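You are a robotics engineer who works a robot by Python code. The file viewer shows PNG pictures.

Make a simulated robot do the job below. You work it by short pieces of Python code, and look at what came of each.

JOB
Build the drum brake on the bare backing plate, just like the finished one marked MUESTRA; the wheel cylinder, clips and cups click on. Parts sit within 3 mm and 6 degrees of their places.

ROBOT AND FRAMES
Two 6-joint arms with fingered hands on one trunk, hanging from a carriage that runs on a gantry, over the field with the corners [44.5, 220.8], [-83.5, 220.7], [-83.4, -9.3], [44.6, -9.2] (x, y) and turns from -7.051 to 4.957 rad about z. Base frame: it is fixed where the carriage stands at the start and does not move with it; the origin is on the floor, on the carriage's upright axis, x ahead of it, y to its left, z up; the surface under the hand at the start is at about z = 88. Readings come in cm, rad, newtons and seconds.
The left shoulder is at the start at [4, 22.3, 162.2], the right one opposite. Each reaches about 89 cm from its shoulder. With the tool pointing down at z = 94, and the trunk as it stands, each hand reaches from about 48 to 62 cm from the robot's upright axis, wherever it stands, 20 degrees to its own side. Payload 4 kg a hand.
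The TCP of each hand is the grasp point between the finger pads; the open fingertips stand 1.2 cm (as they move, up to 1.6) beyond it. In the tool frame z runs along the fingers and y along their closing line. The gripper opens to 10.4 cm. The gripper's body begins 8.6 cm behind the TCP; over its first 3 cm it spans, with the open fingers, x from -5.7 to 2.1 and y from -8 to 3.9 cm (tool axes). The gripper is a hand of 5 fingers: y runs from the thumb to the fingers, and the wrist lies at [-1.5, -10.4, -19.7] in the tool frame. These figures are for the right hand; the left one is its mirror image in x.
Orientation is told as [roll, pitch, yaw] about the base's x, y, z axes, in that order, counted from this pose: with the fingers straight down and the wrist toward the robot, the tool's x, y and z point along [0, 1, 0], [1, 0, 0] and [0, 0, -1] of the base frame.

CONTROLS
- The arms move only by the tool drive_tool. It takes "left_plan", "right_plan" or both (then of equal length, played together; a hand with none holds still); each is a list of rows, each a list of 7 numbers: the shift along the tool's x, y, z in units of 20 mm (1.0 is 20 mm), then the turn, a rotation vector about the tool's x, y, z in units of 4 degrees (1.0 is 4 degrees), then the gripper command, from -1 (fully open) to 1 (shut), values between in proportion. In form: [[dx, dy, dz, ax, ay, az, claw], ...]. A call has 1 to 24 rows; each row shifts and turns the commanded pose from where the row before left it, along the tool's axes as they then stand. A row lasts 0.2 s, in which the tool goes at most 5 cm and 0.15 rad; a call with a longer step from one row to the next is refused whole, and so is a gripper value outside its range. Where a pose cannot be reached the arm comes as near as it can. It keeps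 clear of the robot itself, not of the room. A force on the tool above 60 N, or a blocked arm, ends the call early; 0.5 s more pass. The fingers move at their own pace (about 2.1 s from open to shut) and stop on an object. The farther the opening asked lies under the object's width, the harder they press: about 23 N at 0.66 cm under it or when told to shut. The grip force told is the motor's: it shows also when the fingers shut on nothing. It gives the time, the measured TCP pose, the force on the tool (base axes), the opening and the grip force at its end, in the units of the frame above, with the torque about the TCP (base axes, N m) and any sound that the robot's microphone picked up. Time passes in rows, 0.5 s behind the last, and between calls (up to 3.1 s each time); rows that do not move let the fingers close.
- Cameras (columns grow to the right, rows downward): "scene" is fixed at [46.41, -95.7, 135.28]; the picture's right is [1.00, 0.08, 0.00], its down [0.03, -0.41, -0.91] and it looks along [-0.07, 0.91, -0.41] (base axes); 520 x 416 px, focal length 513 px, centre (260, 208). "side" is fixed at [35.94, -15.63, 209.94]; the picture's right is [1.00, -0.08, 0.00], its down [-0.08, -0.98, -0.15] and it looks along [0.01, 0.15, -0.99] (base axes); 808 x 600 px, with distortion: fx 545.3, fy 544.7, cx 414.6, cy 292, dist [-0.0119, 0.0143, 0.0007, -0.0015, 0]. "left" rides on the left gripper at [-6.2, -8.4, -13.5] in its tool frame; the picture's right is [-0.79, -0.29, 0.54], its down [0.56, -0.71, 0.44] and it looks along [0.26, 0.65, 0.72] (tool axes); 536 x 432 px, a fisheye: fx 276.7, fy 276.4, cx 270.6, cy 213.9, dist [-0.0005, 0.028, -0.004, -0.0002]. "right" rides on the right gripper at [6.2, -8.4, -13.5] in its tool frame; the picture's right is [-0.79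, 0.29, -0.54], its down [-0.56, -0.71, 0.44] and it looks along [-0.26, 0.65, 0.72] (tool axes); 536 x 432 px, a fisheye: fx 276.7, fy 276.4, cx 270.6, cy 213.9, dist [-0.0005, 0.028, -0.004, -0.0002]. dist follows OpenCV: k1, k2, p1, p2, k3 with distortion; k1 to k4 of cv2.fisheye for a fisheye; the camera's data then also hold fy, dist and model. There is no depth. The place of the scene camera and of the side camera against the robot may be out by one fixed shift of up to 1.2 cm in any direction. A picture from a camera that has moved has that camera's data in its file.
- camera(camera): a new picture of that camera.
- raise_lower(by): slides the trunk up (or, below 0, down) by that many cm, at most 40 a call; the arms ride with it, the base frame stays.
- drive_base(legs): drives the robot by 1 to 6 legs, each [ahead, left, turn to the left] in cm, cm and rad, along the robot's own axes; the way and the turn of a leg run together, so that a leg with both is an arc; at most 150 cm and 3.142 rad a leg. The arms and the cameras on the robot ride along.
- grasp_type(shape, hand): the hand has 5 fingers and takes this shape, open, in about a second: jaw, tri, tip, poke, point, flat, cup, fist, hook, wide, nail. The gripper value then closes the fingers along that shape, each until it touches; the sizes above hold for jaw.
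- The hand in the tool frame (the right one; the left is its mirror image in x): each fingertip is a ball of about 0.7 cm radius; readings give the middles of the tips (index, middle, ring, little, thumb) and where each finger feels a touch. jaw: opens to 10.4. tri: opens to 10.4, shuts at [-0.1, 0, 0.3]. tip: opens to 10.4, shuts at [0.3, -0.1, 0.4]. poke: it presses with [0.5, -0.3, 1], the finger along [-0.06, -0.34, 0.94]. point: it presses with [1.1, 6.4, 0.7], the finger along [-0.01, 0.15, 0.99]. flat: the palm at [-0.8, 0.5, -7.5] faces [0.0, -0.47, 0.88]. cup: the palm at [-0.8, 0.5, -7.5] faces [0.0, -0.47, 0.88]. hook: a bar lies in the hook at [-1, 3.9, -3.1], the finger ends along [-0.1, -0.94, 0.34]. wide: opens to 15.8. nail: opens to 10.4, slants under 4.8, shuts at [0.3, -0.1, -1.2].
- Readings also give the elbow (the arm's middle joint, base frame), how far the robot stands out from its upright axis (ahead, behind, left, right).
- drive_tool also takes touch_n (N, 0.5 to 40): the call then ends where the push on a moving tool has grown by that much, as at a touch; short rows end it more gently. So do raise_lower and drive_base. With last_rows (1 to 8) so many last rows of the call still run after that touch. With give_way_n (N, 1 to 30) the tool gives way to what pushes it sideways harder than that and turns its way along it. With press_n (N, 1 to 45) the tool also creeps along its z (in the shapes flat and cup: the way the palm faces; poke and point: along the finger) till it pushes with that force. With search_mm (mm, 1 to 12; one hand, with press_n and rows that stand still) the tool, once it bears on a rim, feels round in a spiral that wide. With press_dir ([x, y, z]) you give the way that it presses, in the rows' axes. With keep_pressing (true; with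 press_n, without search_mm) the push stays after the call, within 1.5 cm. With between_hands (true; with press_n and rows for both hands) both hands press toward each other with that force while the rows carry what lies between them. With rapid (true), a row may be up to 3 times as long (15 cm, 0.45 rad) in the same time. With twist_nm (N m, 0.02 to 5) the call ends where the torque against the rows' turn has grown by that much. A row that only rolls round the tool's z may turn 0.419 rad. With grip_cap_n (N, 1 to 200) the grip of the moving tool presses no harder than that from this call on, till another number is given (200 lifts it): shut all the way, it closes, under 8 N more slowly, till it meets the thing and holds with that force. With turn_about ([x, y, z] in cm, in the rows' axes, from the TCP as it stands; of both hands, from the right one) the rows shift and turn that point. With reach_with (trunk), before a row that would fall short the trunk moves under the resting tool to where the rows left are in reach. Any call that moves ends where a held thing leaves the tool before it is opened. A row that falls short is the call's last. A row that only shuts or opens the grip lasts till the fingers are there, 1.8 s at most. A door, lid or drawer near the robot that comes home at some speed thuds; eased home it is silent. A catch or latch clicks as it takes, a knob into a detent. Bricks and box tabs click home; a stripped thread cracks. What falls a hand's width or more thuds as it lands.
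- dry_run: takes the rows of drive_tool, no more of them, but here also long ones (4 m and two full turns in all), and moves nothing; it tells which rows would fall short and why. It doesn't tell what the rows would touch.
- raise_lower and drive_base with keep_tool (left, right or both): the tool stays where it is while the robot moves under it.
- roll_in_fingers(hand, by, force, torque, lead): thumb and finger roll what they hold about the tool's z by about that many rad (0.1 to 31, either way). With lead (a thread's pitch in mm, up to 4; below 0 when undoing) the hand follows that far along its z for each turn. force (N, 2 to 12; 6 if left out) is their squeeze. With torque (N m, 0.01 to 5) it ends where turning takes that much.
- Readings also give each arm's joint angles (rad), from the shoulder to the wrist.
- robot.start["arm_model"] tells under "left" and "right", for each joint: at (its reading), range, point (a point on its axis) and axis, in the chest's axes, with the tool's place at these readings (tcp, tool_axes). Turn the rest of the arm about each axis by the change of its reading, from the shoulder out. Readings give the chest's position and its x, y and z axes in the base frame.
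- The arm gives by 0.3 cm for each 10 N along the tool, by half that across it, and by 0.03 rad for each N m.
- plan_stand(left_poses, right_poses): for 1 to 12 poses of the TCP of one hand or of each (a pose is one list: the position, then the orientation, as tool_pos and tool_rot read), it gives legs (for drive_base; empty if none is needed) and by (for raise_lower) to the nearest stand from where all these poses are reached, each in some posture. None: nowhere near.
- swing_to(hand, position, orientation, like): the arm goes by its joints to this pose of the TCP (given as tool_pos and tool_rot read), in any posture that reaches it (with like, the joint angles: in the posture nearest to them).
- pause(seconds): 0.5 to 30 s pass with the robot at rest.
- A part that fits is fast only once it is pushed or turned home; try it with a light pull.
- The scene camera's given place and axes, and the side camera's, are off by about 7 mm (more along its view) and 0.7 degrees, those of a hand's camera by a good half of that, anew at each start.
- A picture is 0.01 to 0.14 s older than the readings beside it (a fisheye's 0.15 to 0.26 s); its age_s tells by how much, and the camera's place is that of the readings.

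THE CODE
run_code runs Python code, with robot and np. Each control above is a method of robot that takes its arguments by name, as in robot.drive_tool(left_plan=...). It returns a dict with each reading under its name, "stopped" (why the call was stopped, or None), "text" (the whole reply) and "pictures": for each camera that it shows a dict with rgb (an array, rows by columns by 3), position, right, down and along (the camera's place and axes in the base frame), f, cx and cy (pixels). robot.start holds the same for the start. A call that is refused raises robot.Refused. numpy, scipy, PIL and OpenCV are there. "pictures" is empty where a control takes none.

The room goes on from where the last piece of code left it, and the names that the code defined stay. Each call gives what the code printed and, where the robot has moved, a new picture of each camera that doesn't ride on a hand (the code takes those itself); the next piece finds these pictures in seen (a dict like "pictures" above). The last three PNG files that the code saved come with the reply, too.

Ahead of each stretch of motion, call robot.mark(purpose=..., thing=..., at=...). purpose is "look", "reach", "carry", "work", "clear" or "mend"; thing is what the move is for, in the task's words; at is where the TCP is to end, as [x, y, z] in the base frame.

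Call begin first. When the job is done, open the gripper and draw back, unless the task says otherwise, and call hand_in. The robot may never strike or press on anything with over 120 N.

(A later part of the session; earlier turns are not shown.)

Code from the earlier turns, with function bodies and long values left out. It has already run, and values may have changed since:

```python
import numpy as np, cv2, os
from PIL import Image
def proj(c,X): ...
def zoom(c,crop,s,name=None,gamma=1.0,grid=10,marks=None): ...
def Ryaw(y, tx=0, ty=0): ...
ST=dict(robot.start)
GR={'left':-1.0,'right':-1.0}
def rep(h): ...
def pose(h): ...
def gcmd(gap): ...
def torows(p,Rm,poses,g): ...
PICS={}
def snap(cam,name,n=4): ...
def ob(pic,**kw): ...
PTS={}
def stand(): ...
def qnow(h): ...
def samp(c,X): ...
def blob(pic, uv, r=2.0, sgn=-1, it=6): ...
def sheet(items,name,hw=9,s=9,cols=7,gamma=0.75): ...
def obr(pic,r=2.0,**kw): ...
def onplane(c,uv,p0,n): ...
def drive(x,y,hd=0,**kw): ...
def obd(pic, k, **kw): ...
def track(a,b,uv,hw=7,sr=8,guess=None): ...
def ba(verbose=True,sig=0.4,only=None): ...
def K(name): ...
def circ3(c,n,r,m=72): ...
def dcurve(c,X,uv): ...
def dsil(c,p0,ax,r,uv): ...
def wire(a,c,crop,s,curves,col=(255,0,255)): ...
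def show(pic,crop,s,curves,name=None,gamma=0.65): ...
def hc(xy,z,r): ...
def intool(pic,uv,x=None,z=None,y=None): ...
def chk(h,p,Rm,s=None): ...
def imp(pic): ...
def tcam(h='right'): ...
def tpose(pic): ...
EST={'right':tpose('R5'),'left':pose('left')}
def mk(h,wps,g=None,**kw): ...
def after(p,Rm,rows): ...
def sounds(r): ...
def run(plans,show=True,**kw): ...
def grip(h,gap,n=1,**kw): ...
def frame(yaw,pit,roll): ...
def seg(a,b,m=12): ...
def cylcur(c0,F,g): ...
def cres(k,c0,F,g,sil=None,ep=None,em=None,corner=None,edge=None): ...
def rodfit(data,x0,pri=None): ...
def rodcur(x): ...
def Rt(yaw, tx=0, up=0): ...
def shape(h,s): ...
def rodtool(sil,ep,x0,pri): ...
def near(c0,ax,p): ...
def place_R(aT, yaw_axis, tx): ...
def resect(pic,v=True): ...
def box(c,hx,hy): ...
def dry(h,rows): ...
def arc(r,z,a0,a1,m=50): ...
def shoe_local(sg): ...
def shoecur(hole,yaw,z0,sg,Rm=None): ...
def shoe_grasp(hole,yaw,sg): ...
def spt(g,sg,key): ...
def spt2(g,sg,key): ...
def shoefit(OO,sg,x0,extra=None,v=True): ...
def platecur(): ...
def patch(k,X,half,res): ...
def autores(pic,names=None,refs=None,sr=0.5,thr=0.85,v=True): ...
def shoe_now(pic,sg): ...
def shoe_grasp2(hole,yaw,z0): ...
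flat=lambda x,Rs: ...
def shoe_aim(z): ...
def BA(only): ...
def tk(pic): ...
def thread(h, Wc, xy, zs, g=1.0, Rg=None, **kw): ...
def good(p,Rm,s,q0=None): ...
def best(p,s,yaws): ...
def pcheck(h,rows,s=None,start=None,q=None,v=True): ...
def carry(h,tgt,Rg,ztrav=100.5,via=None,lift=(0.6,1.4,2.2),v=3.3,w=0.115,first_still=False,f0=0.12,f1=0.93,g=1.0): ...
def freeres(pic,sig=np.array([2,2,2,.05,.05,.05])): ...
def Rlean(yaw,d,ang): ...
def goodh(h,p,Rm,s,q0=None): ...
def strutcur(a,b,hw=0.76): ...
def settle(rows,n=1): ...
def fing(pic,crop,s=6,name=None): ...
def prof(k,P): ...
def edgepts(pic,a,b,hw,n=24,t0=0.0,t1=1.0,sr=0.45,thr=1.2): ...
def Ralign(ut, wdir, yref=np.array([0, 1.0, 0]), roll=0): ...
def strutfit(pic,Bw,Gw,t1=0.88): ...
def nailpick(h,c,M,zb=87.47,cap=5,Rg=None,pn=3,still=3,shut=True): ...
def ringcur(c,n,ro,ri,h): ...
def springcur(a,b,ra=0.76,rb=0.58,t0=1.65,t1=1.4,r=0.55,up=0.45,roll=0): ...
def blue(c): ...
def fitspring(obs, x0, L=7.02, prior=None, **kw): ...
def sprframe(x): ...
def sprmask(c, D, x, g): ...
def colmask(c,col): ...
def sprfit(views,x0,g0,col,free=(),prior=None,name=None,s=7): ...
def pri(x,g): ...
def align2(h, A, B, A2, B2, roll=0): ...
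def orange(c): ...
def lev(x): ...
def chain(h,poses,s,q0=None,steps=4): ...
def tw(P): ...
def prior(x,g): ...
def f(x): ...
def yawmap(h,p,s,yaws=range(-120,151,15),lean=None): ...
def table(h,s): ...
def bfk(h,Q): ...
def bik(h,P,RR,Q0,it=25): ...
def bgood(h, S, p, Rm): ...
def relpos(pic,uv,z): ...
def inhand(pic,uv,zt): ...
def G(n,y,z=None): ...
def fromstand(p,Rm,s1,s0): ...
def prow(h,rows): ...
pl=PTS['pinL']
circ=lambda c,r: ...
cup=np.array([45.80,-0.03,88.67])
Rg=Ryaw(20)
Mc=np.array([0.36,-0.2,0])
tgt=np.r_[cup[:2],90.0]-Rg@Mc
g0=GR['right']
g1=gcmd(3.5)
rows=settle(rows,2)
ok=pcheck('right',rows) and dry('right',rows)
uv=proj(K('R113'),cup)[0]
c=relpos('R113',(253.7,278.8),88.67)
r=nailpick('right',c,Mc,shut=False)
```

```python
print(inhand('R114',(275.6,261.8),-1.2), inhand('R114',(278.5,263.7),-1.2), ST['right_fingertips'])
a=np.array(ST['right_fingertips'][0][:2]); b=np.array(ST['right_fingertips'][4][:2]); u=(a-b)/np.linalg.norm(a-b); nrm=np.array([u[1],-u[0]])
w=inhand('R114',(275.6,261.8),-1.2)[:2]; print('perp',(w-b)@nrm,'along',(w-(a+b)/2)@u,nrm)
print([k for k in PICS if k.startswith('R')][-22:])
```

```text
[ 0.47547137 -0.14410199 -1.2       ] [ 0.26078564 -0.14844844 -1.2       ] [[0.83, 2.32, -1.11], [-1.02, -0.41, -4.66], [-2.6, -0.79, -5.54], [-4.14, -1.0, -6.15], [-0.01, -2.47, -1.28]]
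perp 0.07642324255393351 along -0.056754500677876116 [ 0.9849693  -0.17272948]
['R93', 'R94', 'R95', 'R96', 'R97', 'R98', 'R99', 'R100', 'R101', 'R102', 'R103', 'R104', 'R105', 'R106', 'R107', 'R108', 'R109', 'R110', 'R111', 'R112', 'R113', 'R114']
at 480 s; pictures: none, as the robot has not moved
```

```python
r=grip('right',0,n=6,grip_cap_n=6,press_n=3); print(ST['right_fingertips'],r.get('right_touch'))
snap('right','R115'); zoom(PICS['R115'],(235,220,335,300),9,'z.png',marks=[(278.5,263.7)])
```

```text
> right_mean force: [-0.25, -0.33, 2.67]
  > right_touch: [[0.64, 0.86, -1.15], -, -, -, [0.29, -1.39, -1.03]]
  > right joints allow a turn about the tool's z of: [0.0, 0.0]
right t 481.2 pos [46.2, -0.48, 87.45] rpy [ 0.1 -0.2 20.1] F [-1.5, -0.6, 2.8] gap 1.75 grip 6.1 q [-0.02  0.71  0.    0.91  1.29 -0.49 -0.69]
   read - aim [-0.04  0.01 -0.05 -0.15  0.07 -0.  ] T [-0.01, 0.02, 0.02]
[[0.67, 1.37, -1.36], [-1.04, -0.41, -5.34], [-2.6, -0.7, -6.09], [-4.2, -1.03, -6.66], [0.0, -1.91, -1.41]] [[0.64, 0.86, -1.15], None, None, None, [0.29, -1.39, -1.03]]
at 481 s; pictures: scene, side, z.png
```

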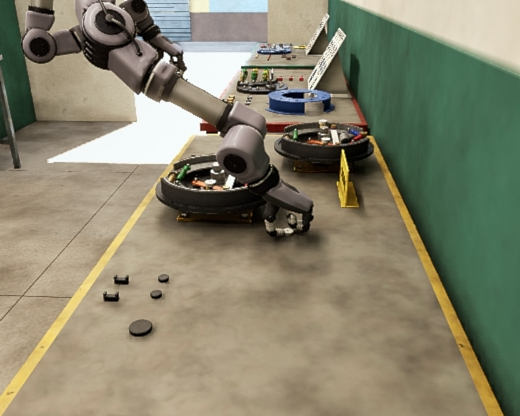

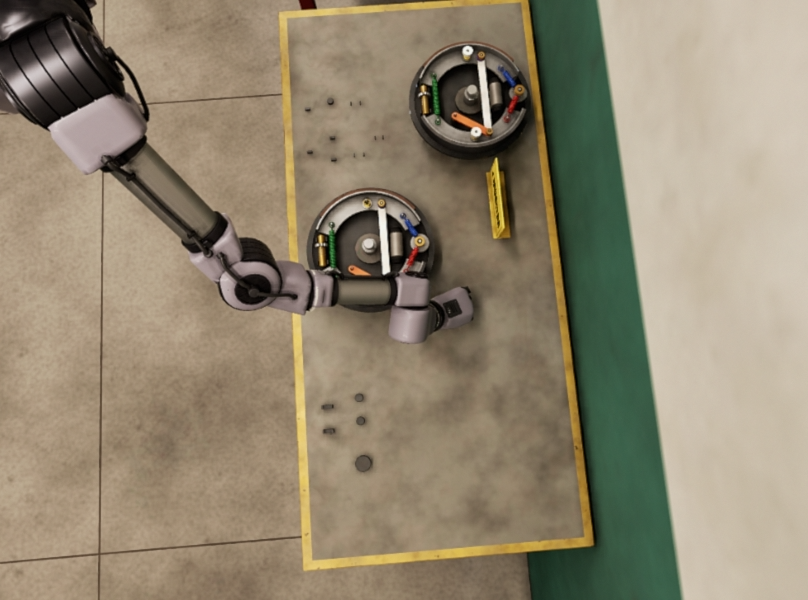

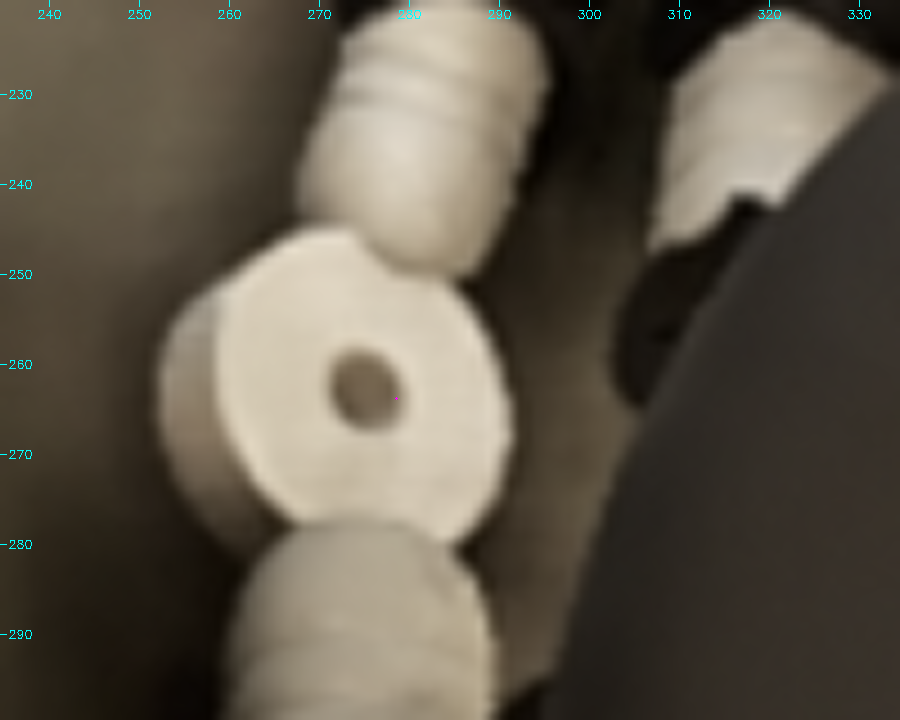

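```python
Wt=inhand('R115',(275.0,262.8),-1.2); print(Wt)
Rg=Ryaw(-13); Wb=np.array([Wt[0],Wt[1],-0.48]); tgt=np.r_[pl[:2],98.85]-Rg@Wb
rows=settle(carry('right',tgt,Rg,ztrav=101,f0=0.1,v=3.1),2)
ok=pcheck('right',rows) and dry('right',rows); print(ok,len(rows))
prow('right',rows)
if ok:
    robot.mark(purpose='carry',thing='second white hold-down cup',at=[float(x) for x in tgt+[0,0,-1.8]])
    r=run({'right':rows}); print(r.get('stopped'),r.get('right_touch'))
    snap('right','R116'); print(autores('R116',refs=['R102','R104','R110']))
    zoom(PICS['R116'],(220,225,320,305),9,'z.png',marks=proj(K('R116'),pl))
    Image.fromarray(PICS['R116']['rgb']).save('full.png')
```

```text
[ 0.49103904 -0.22484496 -1.2       ]
ik ok True n 20 min margin 0.46  min q2 0.08  min|q5| 0.43  min elbow 0.94  max step 0.36
True 20
0 [46.2 -0.5 88. ] 20 True [-0.04  0.72  0.94  1.28 -0.49 -0.65] 0.91
1 [46.2 -0.5 88.9] 20 True [-0.07  0.73  1.    1.25 -0.49 -0.59] 0.96
2 [46.2 -0.5 89.6] 20 True [-0.1   0.75  1.04  1.22 -0.49 -0.53] 1.01
3 [46.2 -0.5 91.1] 20 True [-0.16  0.78  1.13  1.16 -0.49 -0.41] 0.99
4 [46.2 -0.5 93.8] 19 True [-0.25  0.84  1.26  1.07 -0.48 -0.22] 0.9
5 [46.2 -0.5 96.8] 18 True [-0.34  0.92  1.38  0.99 -0.46 -0.02] 0.81
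6 [46.1 -0.3 99.8] 17 True [-0.45  1.01  1.49  0.91 -0.43  0.21] 0.7
7 [ 44.6   1.7 101. ] 14 True [-0.55  1.03  1.6   0.63 -0.43  0.56] 0.6
8 [ 42.8   4.1 101. ] 11 True [-0.59  0.99  1.69  0.42 -0.49  0.78] 0.56
9 [ 41.    6.5 101. ] 8 True [-0.61  0.93  1.77  0.27 -0.58  0.91] 0.55
10 [ 39.2   9.  101. ] 5 True [-0.6   0.85  1.84  0.17 -0.69  0.97] 0.55
11 [ 37.4  11.4 101. ] 2 True [-0.58  0.74  1.91  0.08 -0.8   0.98] 0.57
12 [ 35.7  13.8 101. ] -1 True [-0.56  0.61  1.97 -0.01 -0.9   0.96] 0.54
13 [ 33.9  16.2 101. ] -4 True [-0.53  0.47  2.01 -0.1  -0.99  0.92] 0.5
14 [ 32.1  18.6 101. ] -7 True [-0.51  0.32  2.04 -0.2  -1.06  0.88] 0.47
15 [ 30.3  21.  100.9] -10 True [-0.49  0.16  2.06 -0.32 -1.09  0.84] 0.46
16 [29.6 21.9 99.4] -12 True [-0.48  0.09  2.01 -0.39 -1.06  0.86] 0.49
17 [29.6 21.9 98.4] -13 True [-0.47  0.08  1.97 -0.41 -1.04  0.89] 0.48
18 [29.6 21.9 98.4] -13 True [-0.47  0.08  1.97 -0.41 -1.04  0.89] 0.48
19 [29.6 21.9 98.4] -13 True [-0.47  0.08  1.97 -0.41 -1.04  0.89] 0.48
  > right_mean force: [-0.03, 0.07, -0.36]
  > right_touch: [[0.58, 0.84, -1.15], -, -, -, [0.23, -1.35, -1.28]]
  > right joints allow a turn about the tool's z of: [1.571, -2.793]
right t 485.4 pos [29.6, 22.04, 98.29] rpy [ -0.1   0.1 -13.1] F [0.2, -0.2, 0.4] gap 1.58 grip 6.0 q [-0.47  0.07  0.    1.97 -0.42 -1.04  0.88]
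   read - aim [-0.04  0.16 -0.08 -0.09  0.14 -0.12] T [-0.02, 0.02, 0.03]
None [[0.58, 0.84, -1.15], None, None, None, [0.23, -1.35, -1.28]]
R116 [-0.03 -0.01 -0.04] [-0.04  0.05 -0.26] {'post': 0.8, 's_post': 0.5, 's_grR': 0.2, 'dk_low': 0.6, 'rd_low': 0.9}
(array([29.48726954, 21.9498995 , 98.28855077]), array([[ 0.22484737,  0.9743793 , -0.00535126],
       [ 0.97438225, -0.22486824, -0.00367581],
       [-0.00478496, -0.00438767, -0.99997893]]))
at 485 s; pictures: scene, side, z.png, full.png
```

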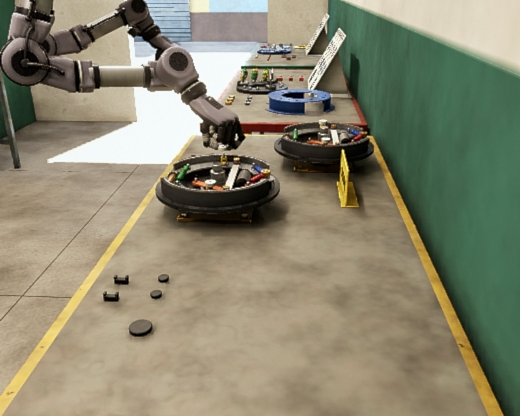

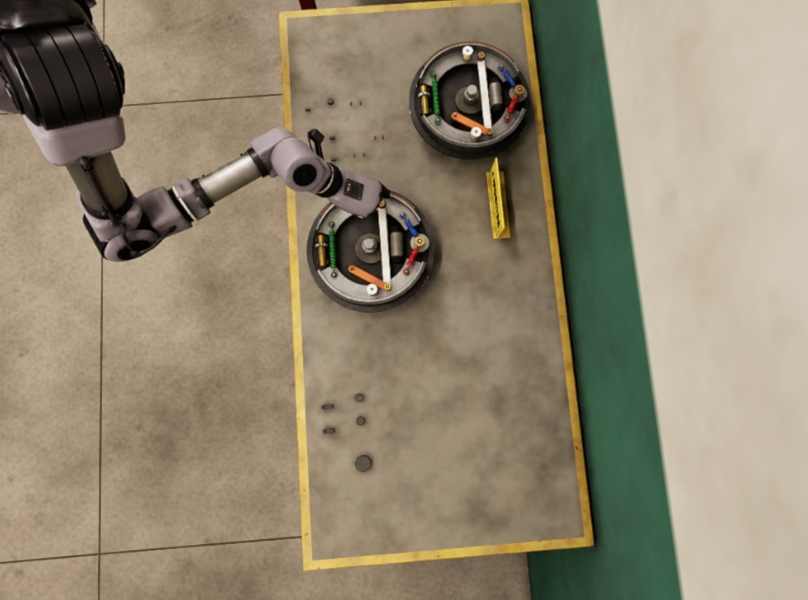

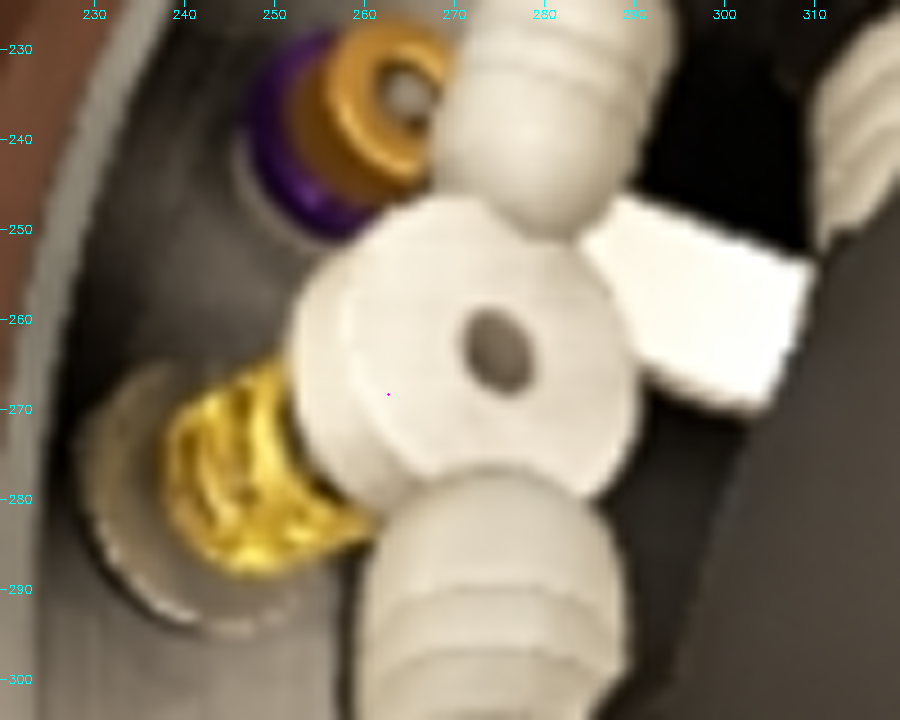

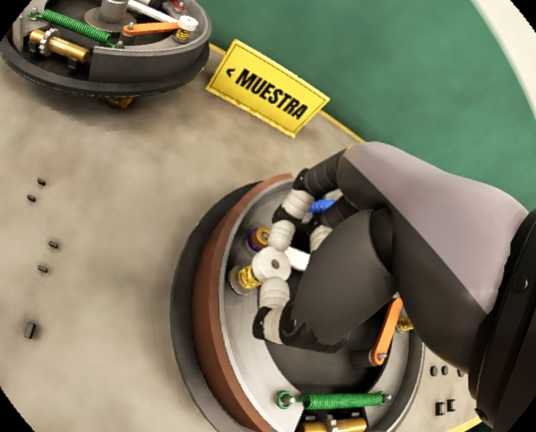

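```python
from scipy.optimize import least_squares
def edgepts(pic,c0,angs,r0,r1,mode='grad'):
    a=PICS[pic].get('rgbf',PICS[pic]['rgb']).astype(np.float32).mean(2); out=[]
    for t in np.radians(angs):
        rr=np.arange(r0,r1,0.1); xs=(c0[0]+rr*np.cos(t)).astype(np.float32); ys=(c0[1]+rr*np.sin(t)).astype(np.float32)
        v=cv2.remap(a,xs[None],ys[None],cv2.INTER_CUBIC)[0]; g=np.gradient(cv2.GaussianBlur(v[None],(0,0),4)[0])
        i=np.argmax(np.abs(g)) if mode=='grad' else (np.argmin(g) if mode=='down' else np.argmax(g)); out.append((xs[i],ys[i]))
    return np.array(out)
ims=[]
for pic,uv in (('R115',(275.0,262.8)),('R116',(274.9,263.5))):
    Wt=inhand(pic,uv,-1.2); print(pic,Wt)
    mk_=np.vstack([proj(tk(pic),circ(Wt,1.14)),proj(tk(pic),circ(Wt+[0,0,0.72],1.14)),proj(tk(pic),circ(Wt,0.29))[::3]])
    ims.append(zoom(PICS[pic],(245,235,300,292),11,None,marks=mk_,gamma=2.0 if pic=='R116' else 1))
Image.fromarray(np.hstack(ims)).save('z.png')
```

```text
R115 [ 0.49103904 -0.22484496 -1.2       ]
R116 [ 0.48270391 -0.26938431 -1.2       ]
at 485 s; pictures: z.png
```

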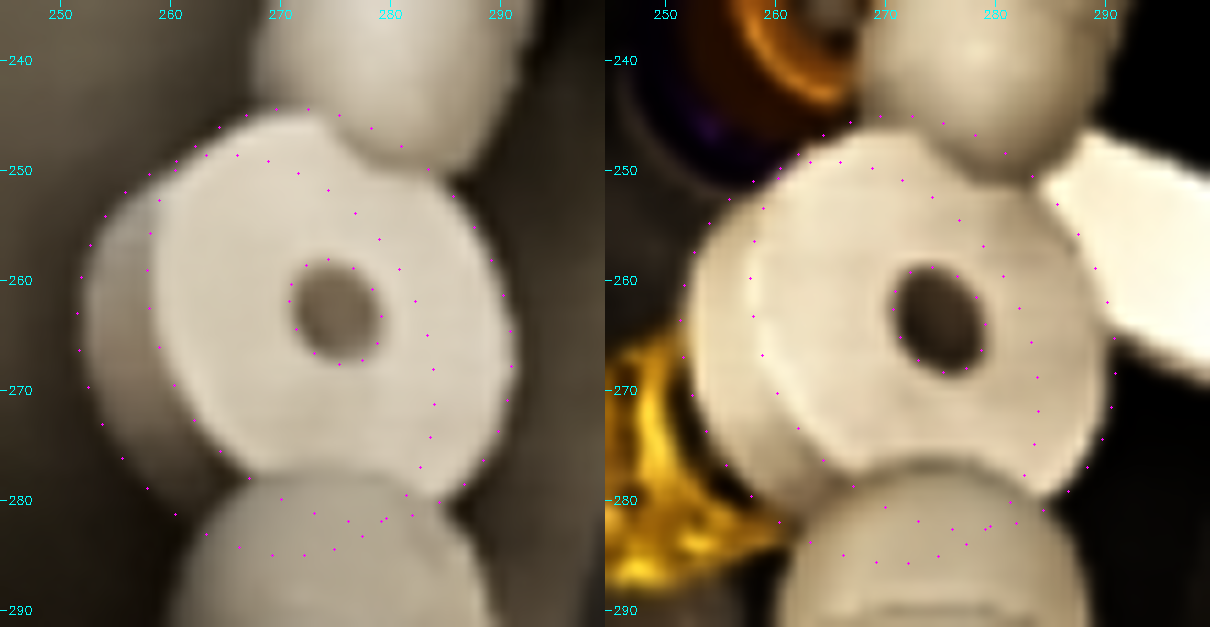

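```python
Wt=np.array([0.46,-0.25,-1.19]); Wb=Wt+[0,0,0.72]
tp,tR=tpose('R116'); bot=tp+tR@Wb; print('bottom',bot,'pin',pl, 'EST bottom',EST['right'][0]+EST['right'][1]@Wb)
p,R_=EST['right']; d=np.r_[pl[:2]-bot[:2],0]*0.7
poses=[(p+d*0.7+[0,0,-0.25],R_),(p+d+[0,0,-0.5],R_)]
r=run({'right':settle(torows(p,R_,poses,1.0),2)},touch_n=2.5); print(r.get('stopped'))
snap('right','R117'); tp,tR=autores('R117',refs=['R102','R104','R110','R116']); print('bottom',tp+tR@Wb)
mk_=np.vstack([proj(K('R117'),np.array([np.r_[pl[:2],z] for z in np.arange(95.4,98,0.2)])),proj(K('R117'),circ(np.r_[pl[:2],95.4],1.12)),proj(tk('R117'),circ(Wt,0.29))[::3]])
zoom(PICS['R117'],(225,230,305,300),11,'z.png',marks=mk_)
```

```text
bottom [29.3496196  22.45606002 98.7574367 ] pin [29.53121365 22.41067925 97.96843548] EST bottom [29.49972107 22.38609439 98.84      ]
  > right_mean force: [0.04, -0.12, -0.28]
  > right_touch: [[0.66, 0.79, -1.2], -, -, -, [0.17, -1.32, -1.26]]
  > right joints allow a turn about the tool's z of: [1.571, -2.967]
right t 486.4 pos [29.75, 22.01, 97.84] rpy [ -0.1   0.1 -13. ] F [-0.2, 0.3, -0.7] gap 1.58 grip 5.8 q [-0.47  0.07  0.    1.95 -0.42 -1.03  0.89]
   read - aim [-0.02  0.16 -0.03 -0.09  0.14 -0.01] T [-0.02, 0.0, 0.02]
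None
R117 [-0.08 -0.04 -0.01] [ 0.04  0.01 -0.12] {'post': 0.8, 's_cupR': 0.3, 's_post': 0.5, 's_grR': 0.1, 'dk_low': 0.5, 'rd_low': 1.0}
bottom [29.47019159 22.50561359 98.3237194 ]
at 486 s; pictures: scene, side, z.png
```

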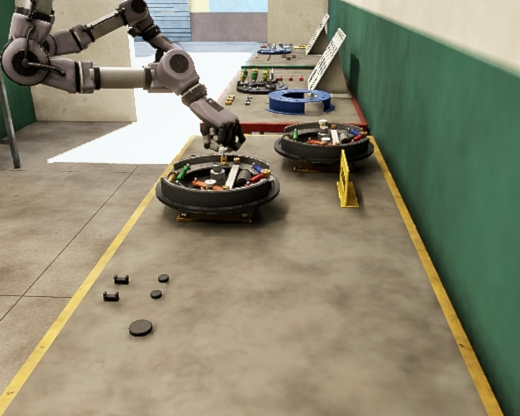

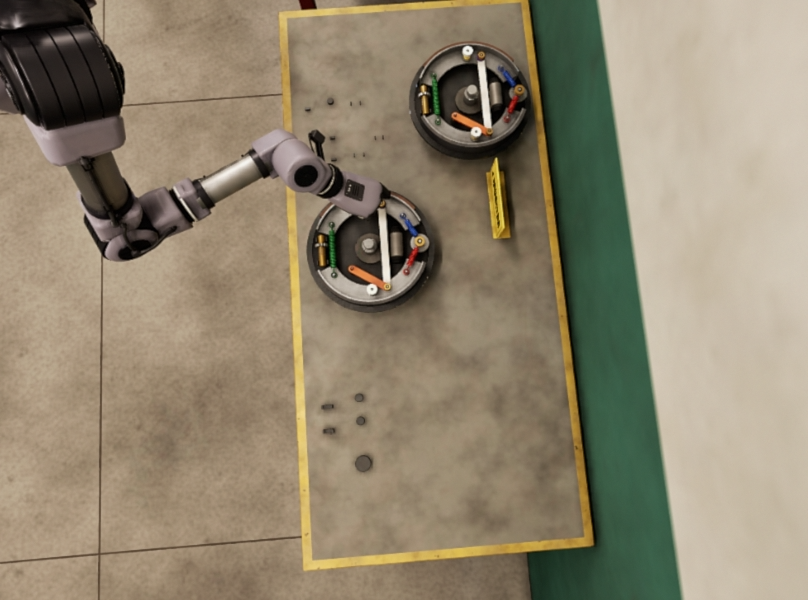

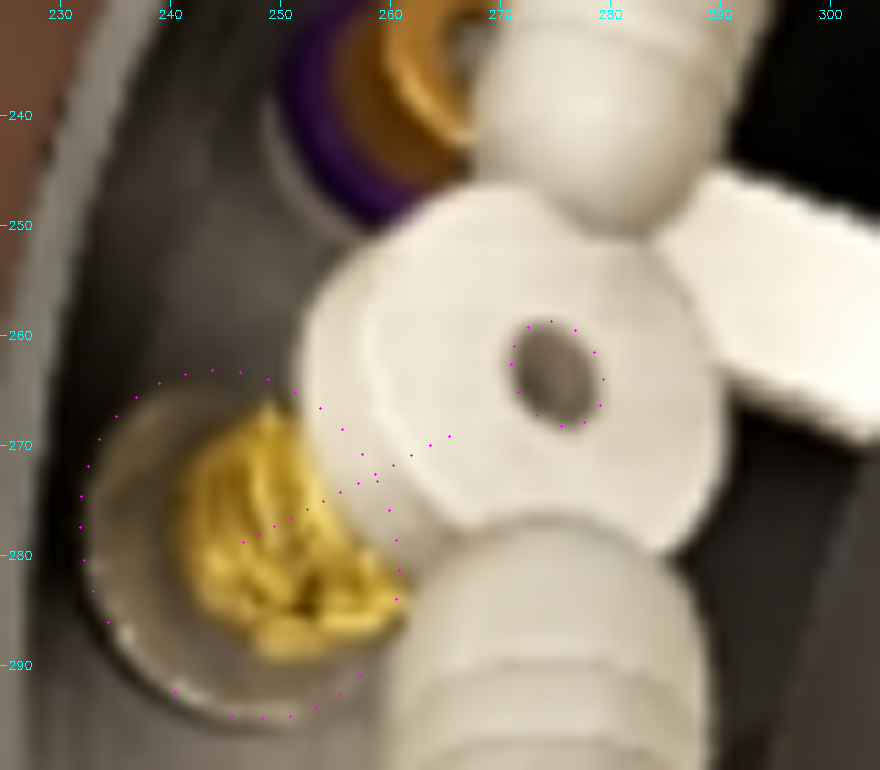

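```python
bot=tp+tR@Wb; p,R_=EST['right']; d=np.r_[pl[:2]-bot[:2],0]*0.8
poses=[(p+d+[0,0,z-bot[2]],R_) for z in (98.2,98.05,97.9,97.75,97.6,97.45)]
r=run({'right':settle(torows(p,R_,poses,1.0),2)},touch_n=2.5); print(r.get('stopped'),r.get('right_touch'))
snap('right','R118'); tp,tR=autores('R118',refs=['R102','R104','R110','R116','R117']); print('bottom',tp+tR@Wb)
mk_=np.vstack([proj(K('R118'),np.array([np.r_[pl[:2],z] for z in np.arange(95.4,98,0.2)])),proj(K('R118'),circ(np.r_[pl[:2],95.4],1.12)),proj(tk('R118'),circ(Wt,0.29))[::3]])
zoom(PICS['R118'],(225,230,305,300),11,'z.png',marks=mk_)
```

```text
> right_mean force: [0.27, -0.09, -0.4]
  > right_touch: [[0.64, 0.79, -1.23], -, -, -, [0.14, -1.29, -1.27]]
  > right joints allow a turn about the tool's z of: [1.571, -2.967]
right t 488.1 pos [29.72, 21.93, 97.09] rpy [ -0.1   0.1 -13. ] F [0.1, -1.0, -0.4] gap 1.58 grip 6.0 q [-0.46  0.08  0.    1.92 -0.43 -1.    0.9 ]
   read - aim [-0.1   0.16  0.09 -0.09  0.14 -0.01] T [-0.03, 0.0, -0.01]
None [[0.64, 0.79, -1.23], None, None, None, [0.14, -1.29, -1.27]]
R118 [-0.15 -0.03  0.04] [ 0.04 -0.02 -0.07] {'post': 0.6, 's_cupR': 0.3, 's_post': 0.5, 's_grR': 0.3, 'dk_low': 0.4, 'rd_low': 0.8}
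bottom [29.44244045 22.36814155 97.42603312]
at 488 s; pictures: scene, side, z.png
```

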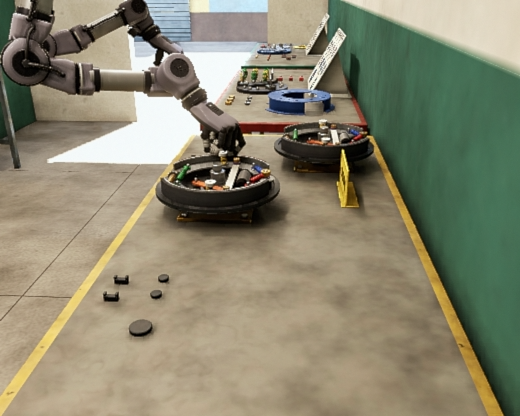

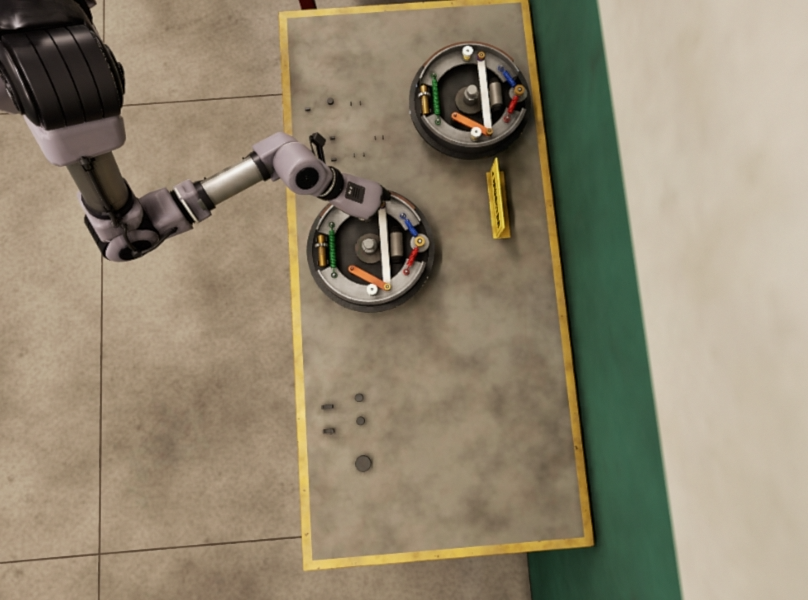

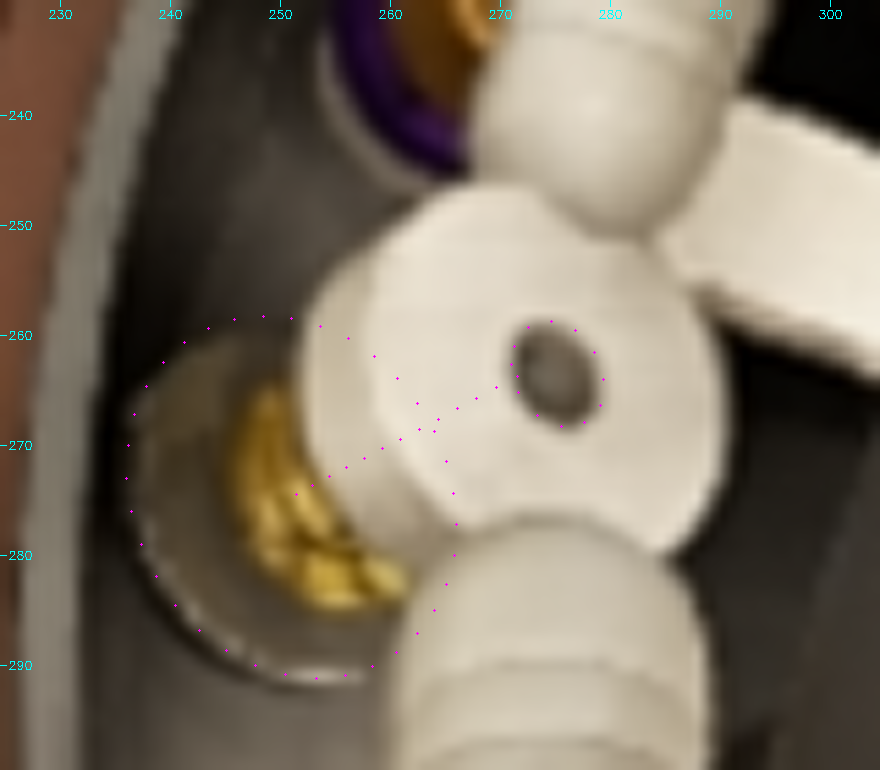

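```python
bot=tp+tR@Wb; p,R_=EST['right']; d=np.r_[pl[:2]-bot[:2],0]*0.5
zs=(97.35,97.25,97.15,97.05,96.95,96.87,96.8)
poses=[(p+d+[0,0,z-bot[2]],R_) for z in zs]
robot.mark(purpose='work',thing='second white hold-down cup',at=[float(x) for x in poses[-1][0]])
r=run({'right':settle(torows(p,R_,poses,1.0),1)},touch_n=6,grip_cap_n=10); print(r.get('stopped'),r.get('right_touch')); print(r['text'])
snap('right','R119'); tp,tR=autores('R119',refs=['R102','R104','R110','R116','R117','R118']); print('bottom',tp+tR@Wb)
mk_=np.vstack([proj(K('R119'),pl),proj(K('R119'),circ(np.r_[pl[:2],95.4],1.12)),proj(tk('R119'),circ(Wt,0.29))[::3]])
zoom(PICS['R119'],(225,230,305,300),11,'z.png',marks=mk_)
```

```text
STOPPED: stopped in row 7 (right hand): the force on the tool changed by as much as was asked; the commanded pose now lies on the row's line, as far along as the tool got
  > right_touch: [[0.61, 0.71, -0.98], -, -, -, [0.06, -1.41, -1.34]]
  > right joints allow a turn about the tool's z of: [1.745, -2.967]
  > heard: snap
  > stopped in row 7 (right hand): the force on the tool changed by as much as was asked; the commanded pose now lies on the row's line, as far along as the tool got
right t 490.0 pos [29.72, 21.87, 96.67] rpy [ -0.1   0.1 -13. ] F [-0.8, 0.1, 3.0] gap 1.48 grip 10.1 q [-0.46  0.08  0.    1.91 -0.43 -1.    0.9 ]
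   read - aim [-0.14  0.07  0.3  -0.09  0.14 -0.01] T [0.0, -0.04, -0.04]
stopped in row 7 (right hand): the force on the tool changed by as much as was asked; the commanded pose now lies on the row's line, as far along as the tool got [[0.61, 0.71, -0.98], None, None, None, [0.06, -1.41, -1.34]]
time_s: 490.0
left_tool_pos: [5.89, 72.89, 106.74]
left_tool_rot: [0.001, 0.001, -0.081]
left_wrist_force: [0.2, -0.4, -0.5]
left_ft_torque: [0.0, -0.01, 0.0]
left_finger_gap: 2.4
left_grasp_force: 0.0
left_shape: nail
left_fingertips: [[-0.78, 1.89, -1.15], [0.95, -0.41, -4.7], [2.62, -0.71, -5.55], [4.17, -0.87, -6.17], [-0.03, -1.98, -1.29]]
left_joint angles: [-0.354, -0.045, 0.0, 2.328, 0.297, -1.426, -0.546]
left_elbow: [-28.07, 55.02, 118.97]
right_tool_pos: [29.72, 21.87, 96.67]
right_tool_rot: [-0.002, 0.002, -0.227]
right_wrist_force: [-0.8, 0.1, 3.0]
right_ft_torque: [0.0, -0.04, -0.04]
right_finger_gap: 1.48
right_grasp_force: 10.1
right_shape: nail
right_fingertips: [[0.69, 1.21, -1.26], [-0.96, -0.26, -5.9], [-2.73, -0.37, -6.71], [-4.28, -0.69, -7.08], [-0.05, -1.9, -1.26]]
right_touch: [[0.61, 0.71, -0.98], -, -, -, [0.06, -1.41, -1.34]]
right_joint angles: [-0.459, 0.077, 0.0, 1.908, -0.429, -0.997, 0.904]
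right_elbow: [-9.95, 13.38, 120.23]
right joints allow a turn about the tool's z of: [1.745, -2.967]
trunk travel left (down, up): [-69.7, 10.3]
robot x, y, heading: [-14.17, 39.81, 0.474]
stands out: [38.5, 14.4, 32.1, 41.7]
chest position: [-14.16, 39.29, 152.43]
chest axes: [[0.8893, 0.4574, 0.0], [-0.4574, 0.8893, 0.0], [0.0, 0.0, 1.0]]
heard: snap
stopped in row 7 (right hand): the force on the tool changed by as much as was asked; the commanded pose now lies on the row's line, as far along as the tool got
R119 [-0.12 -0.04 -0.01] [ 0.05 -0.   -0.19] {'post': 0.9, 's_cupR': 0.2, 's_post': 0.5, 's_grR': 0.4, 'dk_low': 0.4, 'rd_low': 0.9}
bottom [29.56765205 22.39385821 97.1722198 ]
at 490 s; pictures: scene, side, z.png
```

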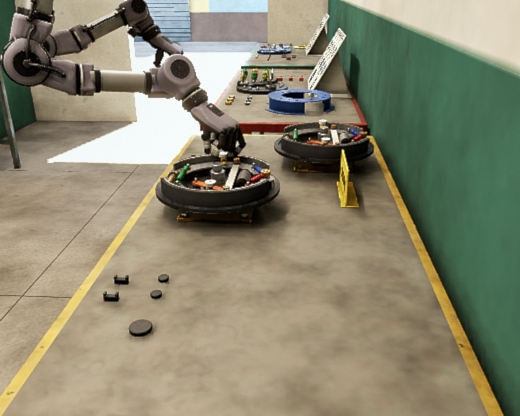

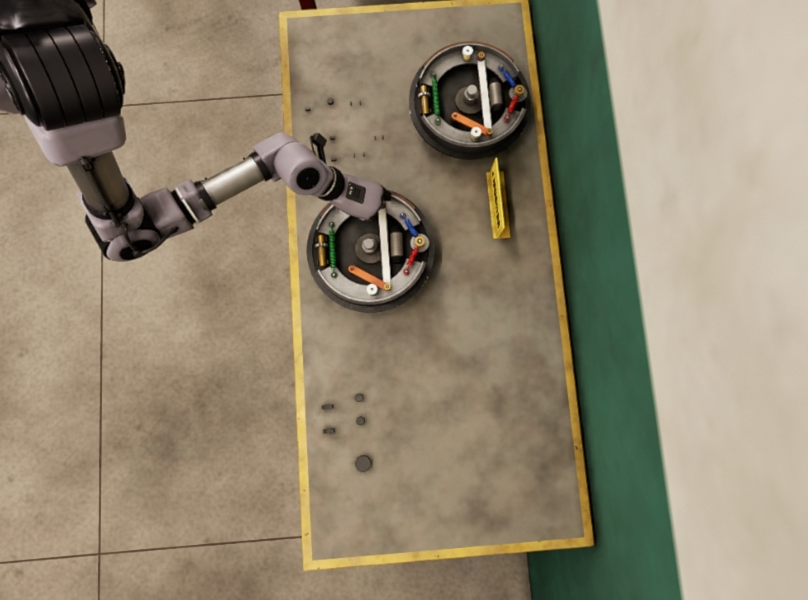

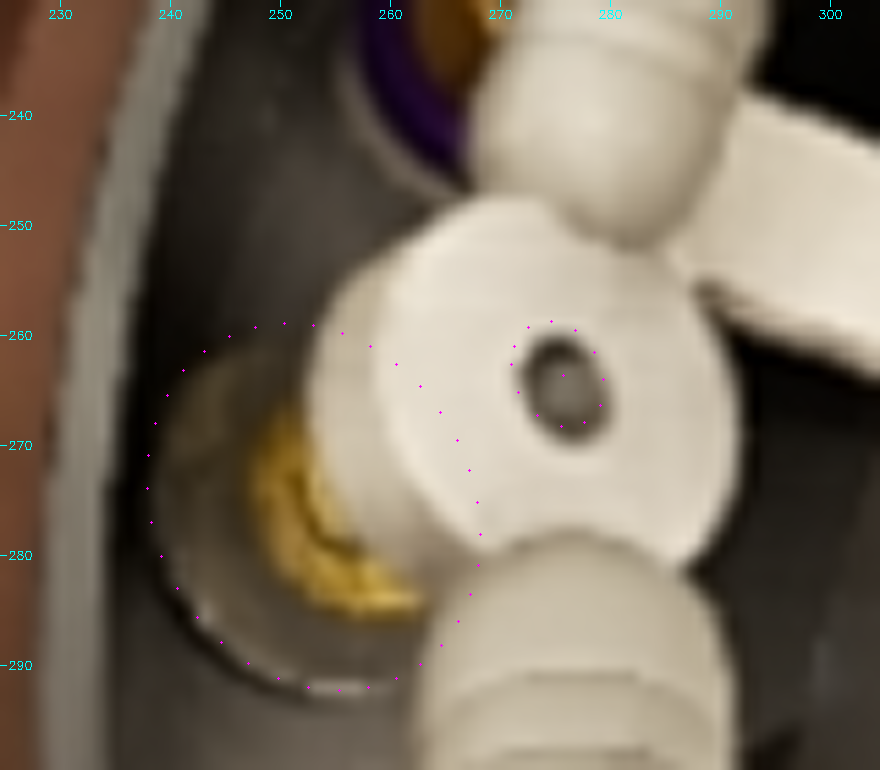

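```python
p,R_=EST['right']
robot.mark(purpose='clear',thing='second white hold-down cup',at=[float(x) for x in p+[0,0,5.5]])
g=gcmd(2.9)
poses=[(p+[0,0,0.1],R_),(p+[0,0,0.1],R_),(p+[0,0,0.15],R_)]+[(p+[0,0,z],R_) for z in (0.6,1.5,3.0,4.6,5.5)]
r=run({'right':settle(torows(p,R_,poses,g),2)}); print(r.get('stopped'),r.get('right_touch'))
snap('right','R120'); tp,tR=autores('R120',refs=['R102','R104','R110','R116'])
zoom(PICS['R120'],(170,170,330,320),6,'z.png')
Image.fromarray(PICS['R120']['rgb']).save('full.png')
```

```text
> right_mean force: [0.53, 0.02, 0.21]
  > right joints allow a turn about the tool's z of: [1.396, -2.793]
right t 492.9 pos [29.65, 21.93, 102.09] rpy [ -0.1   0.1 -13. ] F [0.3, -0.2, 0.1] gap 3.05 grip 0.1 q [-0.47  0.09  0.    2.1  -0.38 -1.17  0.83]
   read - aim [-0.07  0.06 -0.08  0.    0.    0.  ] T [0.0, -0.02, -0.01]
None None
R120 [-0.1   0.02  0.03] [-0.05  0.01  0.01] {'s_cupR': 0.7, 's_post': 1.2, 'dk_low': 0.5, 'rd_low': 0.8}
at 493 s; pictures: scene, side, z.png, full.png
```

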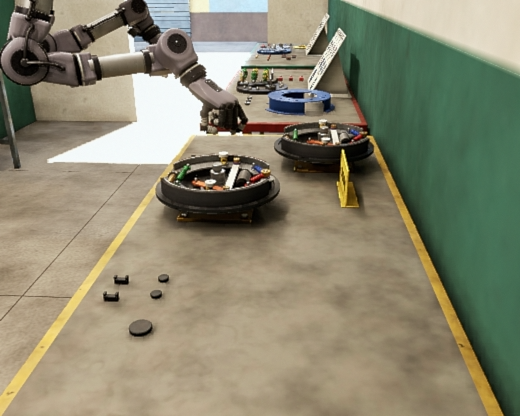

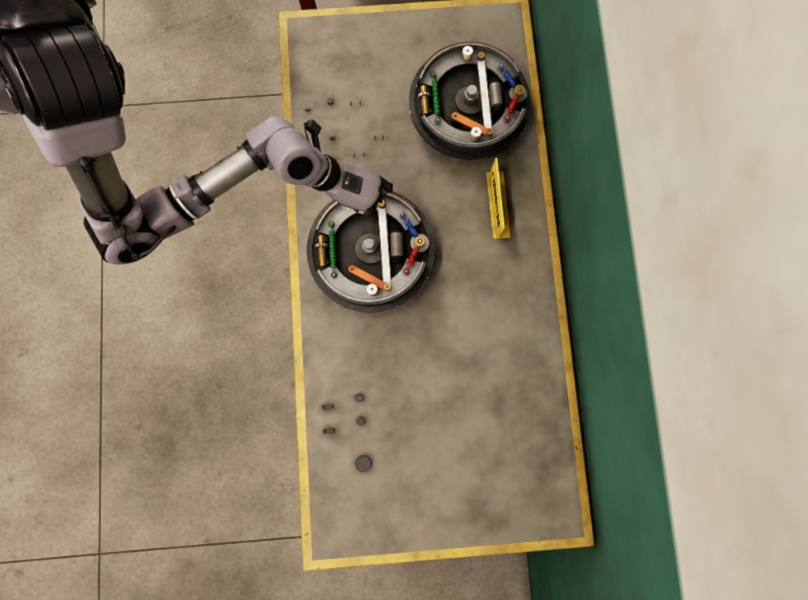

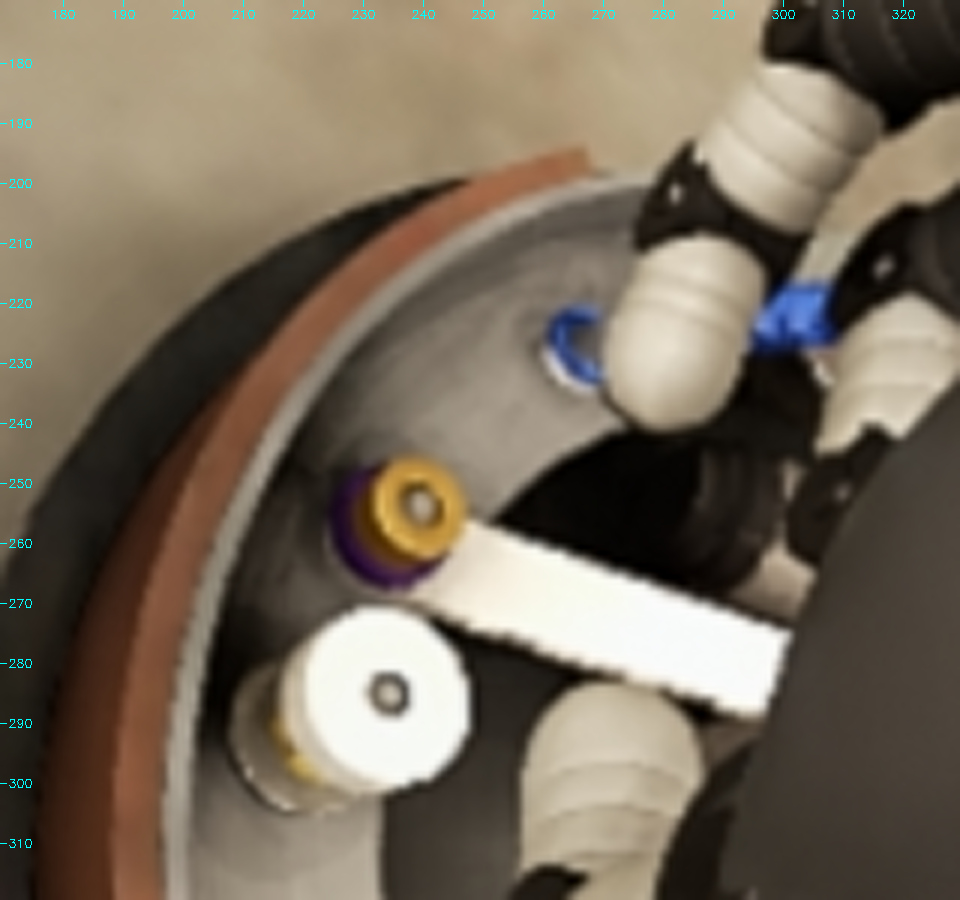

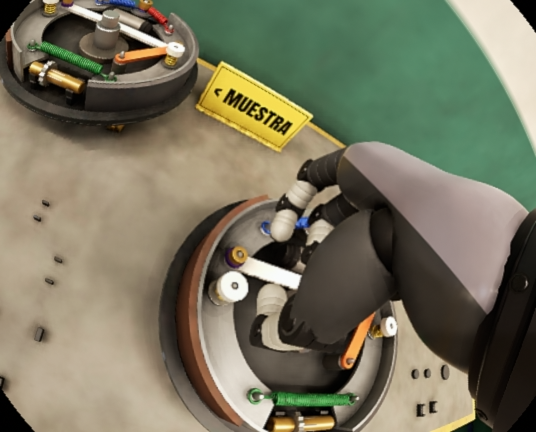

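```python
for tgt,y in (((14,-2,110),0),((12,-2,110),5),((14,0,110),-5),((16,-6,110),10),((10,2,110),0),((12,-6,112),5)):
    p,R_=EST['right']
    rows=mk('right',[(p+[-1.0,-1.5,3.5],None),(np.array(tgt,float),Ryaw(y))],g=-1.0)
    print(tgt,y,end=' '); ok=pcheck('right',rows); print('   ',ok,dry('right',rows))
```

```text
(14, -2, 110) 0 ik ok False n 11 min margin 0.00  min q2 0.12  min|q5| 0.87  min elbow 2.15  max step 0.82
DRY: right hand would fall short: row 6, 7, 8, 9, 10, 11 (row 6: joint 1 at its end (1 is at the shoulder); short by 3.1 cm and 0.035 rad; the last pose is in reach with the trunk moved by -65.0 cm; with reach_with the robot looks for a place from which the rows are in reach)
    False False
(12, -2, 110) 5 ik ok False n 11 min margin 0.00  min q2 0.12  min|q5| 0.80  min elbow 2.16  max step 1.21
DRY: right hand would fall short: row 5, 6, 7, 8, 9, 10, 11 (row 5: joint 1 at its end (1 is at the shoulder); short by 0.4 cm and 0.0 rad; the last pose is in reach with the trunk moved by -65.0 cm; with reach_with the robot looks for a place from which the rows are in reach)
    False False
(14, 0, 110) -5 ik ok False n 10 min margin 0.00  min q2 0.12  min|q5| 0.82  min elbow 2.16  max step 0.73
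DRY: right hand would fall short: row 6, 7, 8, 9, 10 (row 6: joint 1 at its end (1 is at the shoulder); short by 3.6 cm and 0.017 rad; the last pose is in reach with the trunk moved by -60.0 cm; with reach_with the robot looks for a place from which the rows are in reach)
    False False
(16, -6, 110) 10 ik ok False n 11 min margin 0.00  min q2 0.12  min|q5| 0.85  min elbow 2.16  max step 1.06
DRY: right hand would fall short: row 5, 6, 7, 8, 9, 10, 11 (row 5: joint 1 at its end (1 is at the shoulder); short by 1.9 cm and 0.035 rad; the last pose is in reach with the trunk moved by -65.0 cm; with reach_with the robot looks for a place from which the rows are in reach)
    False False
(10, 2, 110) 0 ik ok False n 10 min margin 0.00  min q2 0.13  min|q5| 0.97  min elbow 2.15  max step 0.71
DRY: right hand would fall short: row 6, 7, 8, 9, 10 (row 6: joint 1 at its end (1 is at the shoulder); short by 3.7 cm and 0.035 rad; the last pose is in reach with the trunk moved by -60.0 cm; with reach_with the robot looks for a place from which the rows are in reach)
    False False
(12, -6, 112) 5 ik ok False n 12 min margin 0.00  min q2 0.12  min|q5| 0.96  min elbow 2.16  max step 0.79
DRY: right hand would fall short: row 5, 6, 7, 8, 9, 10, 11, 12 (row 5: joint 1 at its end (1 is at the shoulder); short by 0.9 cm and 0.017 rad; no clear posture reaches the last pose from here; with reach_with the robot looks for a place from which the rows are in reach)
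    False False
at 493 s; pictures: scene, side
```

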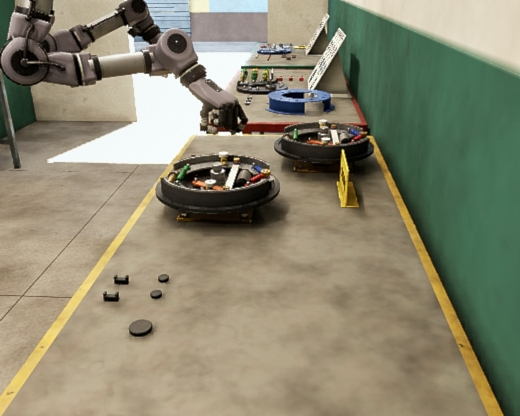

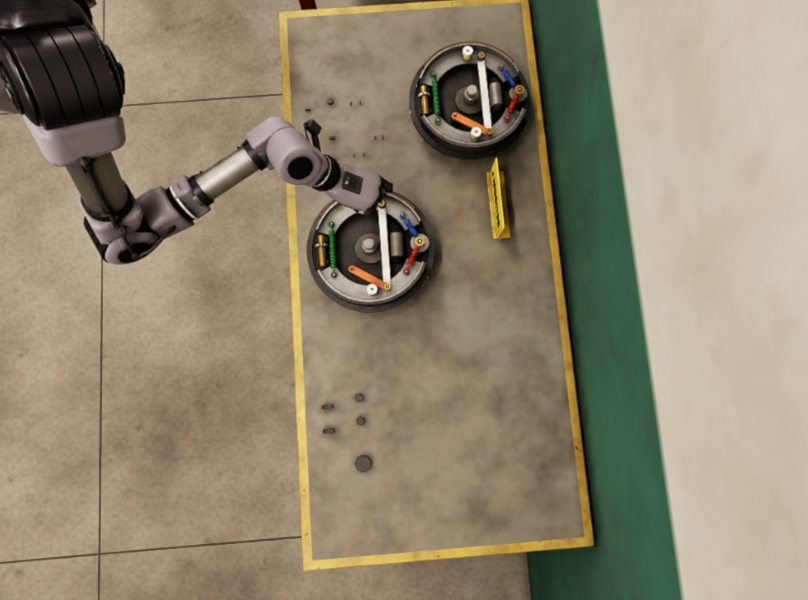

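```python
p,R_=EST['right']
rows=mk('right',[(p+[0,0,5.0],None)],g=-1.0,v=1.6)
print(len(rows)); ok=pcheck('right',rows) and dry('right',rows); print(ok)
if ok:
    robot.mark(purpose='clear',thing='finished drum brake',at=[float(x) for x in p+[-20,-15,5]])
    r=run({'right':rows,'left':[[0,0,0,0,0,0,-1.0]]*len(rows)}); print(r.get('stopped'))
    s=stand(); r=drive(s[0]-20,s[1]-15,s[3]); print(r.get('stopped')); sounds(r)
    EST['right']=pose('right'); EST['left']=pose('left'); rep('right'); rep('left')
    snap('right','R121'); snap('side','S77',n=6); snap('scene','C82',n=6)
    Image.fromarray(PICS['R121']['rgb']).save('full.png')
```

```text
5
ik ok True n 5 min margin 0.26  min q2 0.10  min|q5| 1.18  min elbow 2.12  max step 0.04
True
  > left joints allow a turn about the tool's z of: [1.222, -0.175]
  > right joints allow a turn about the tool's z of: [1.222, -2.793]
right t 494.4 pos [29.72, 21.99, 107.24] rpy [ -0.1   0.1 -13. ] F [0.0, -0.6, -0.1] gap 9.66 grip 0.0 q [-0.46  0.1   0.    2.26 -0.35 -1.33  0.77]
   read - aim [ 0.    0.12  0.07  0.   -0.    0.  ] T [0.03, 0.0, -0.04]
left t 494.4 pos [5.89, 72.89, 106.74] rpy [ 0.1  0.1 -4.6] F [0.8, 0.0, -0.4] gap 9.79 grip 0.1 q [-0.35 -0.04  0.    2.33  0.3  -1.43 -0.55]
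   read - aim [-0.12  0.06  0.    0.    0.    0.  ] T [0.03, -0.03, 0.0]
None
stand [-33.98  24.18 152.39  27.44]
None
right t 496.5 pos [9.88, 7.21, 107.18] rpy [  0.    0.1 -12.8] F [-0.5, 0.1, -0.4] gap 10.3 grip 0.1 q [-0.45  0.1   0.    2.25 -0.35 -1.33  0.77]
left t 496.5 pos [-14.21, 57.79, 106.72] rpy [ 0.1  0.2 -4.5] F [0.6, -0.1, -0.4] gap 9.83 grip 0.0 q [-0.35 -0.04  0.    2.33  0.3  -1.43 -0.55]
at 497 s; pictures: scene, side, full.png
```

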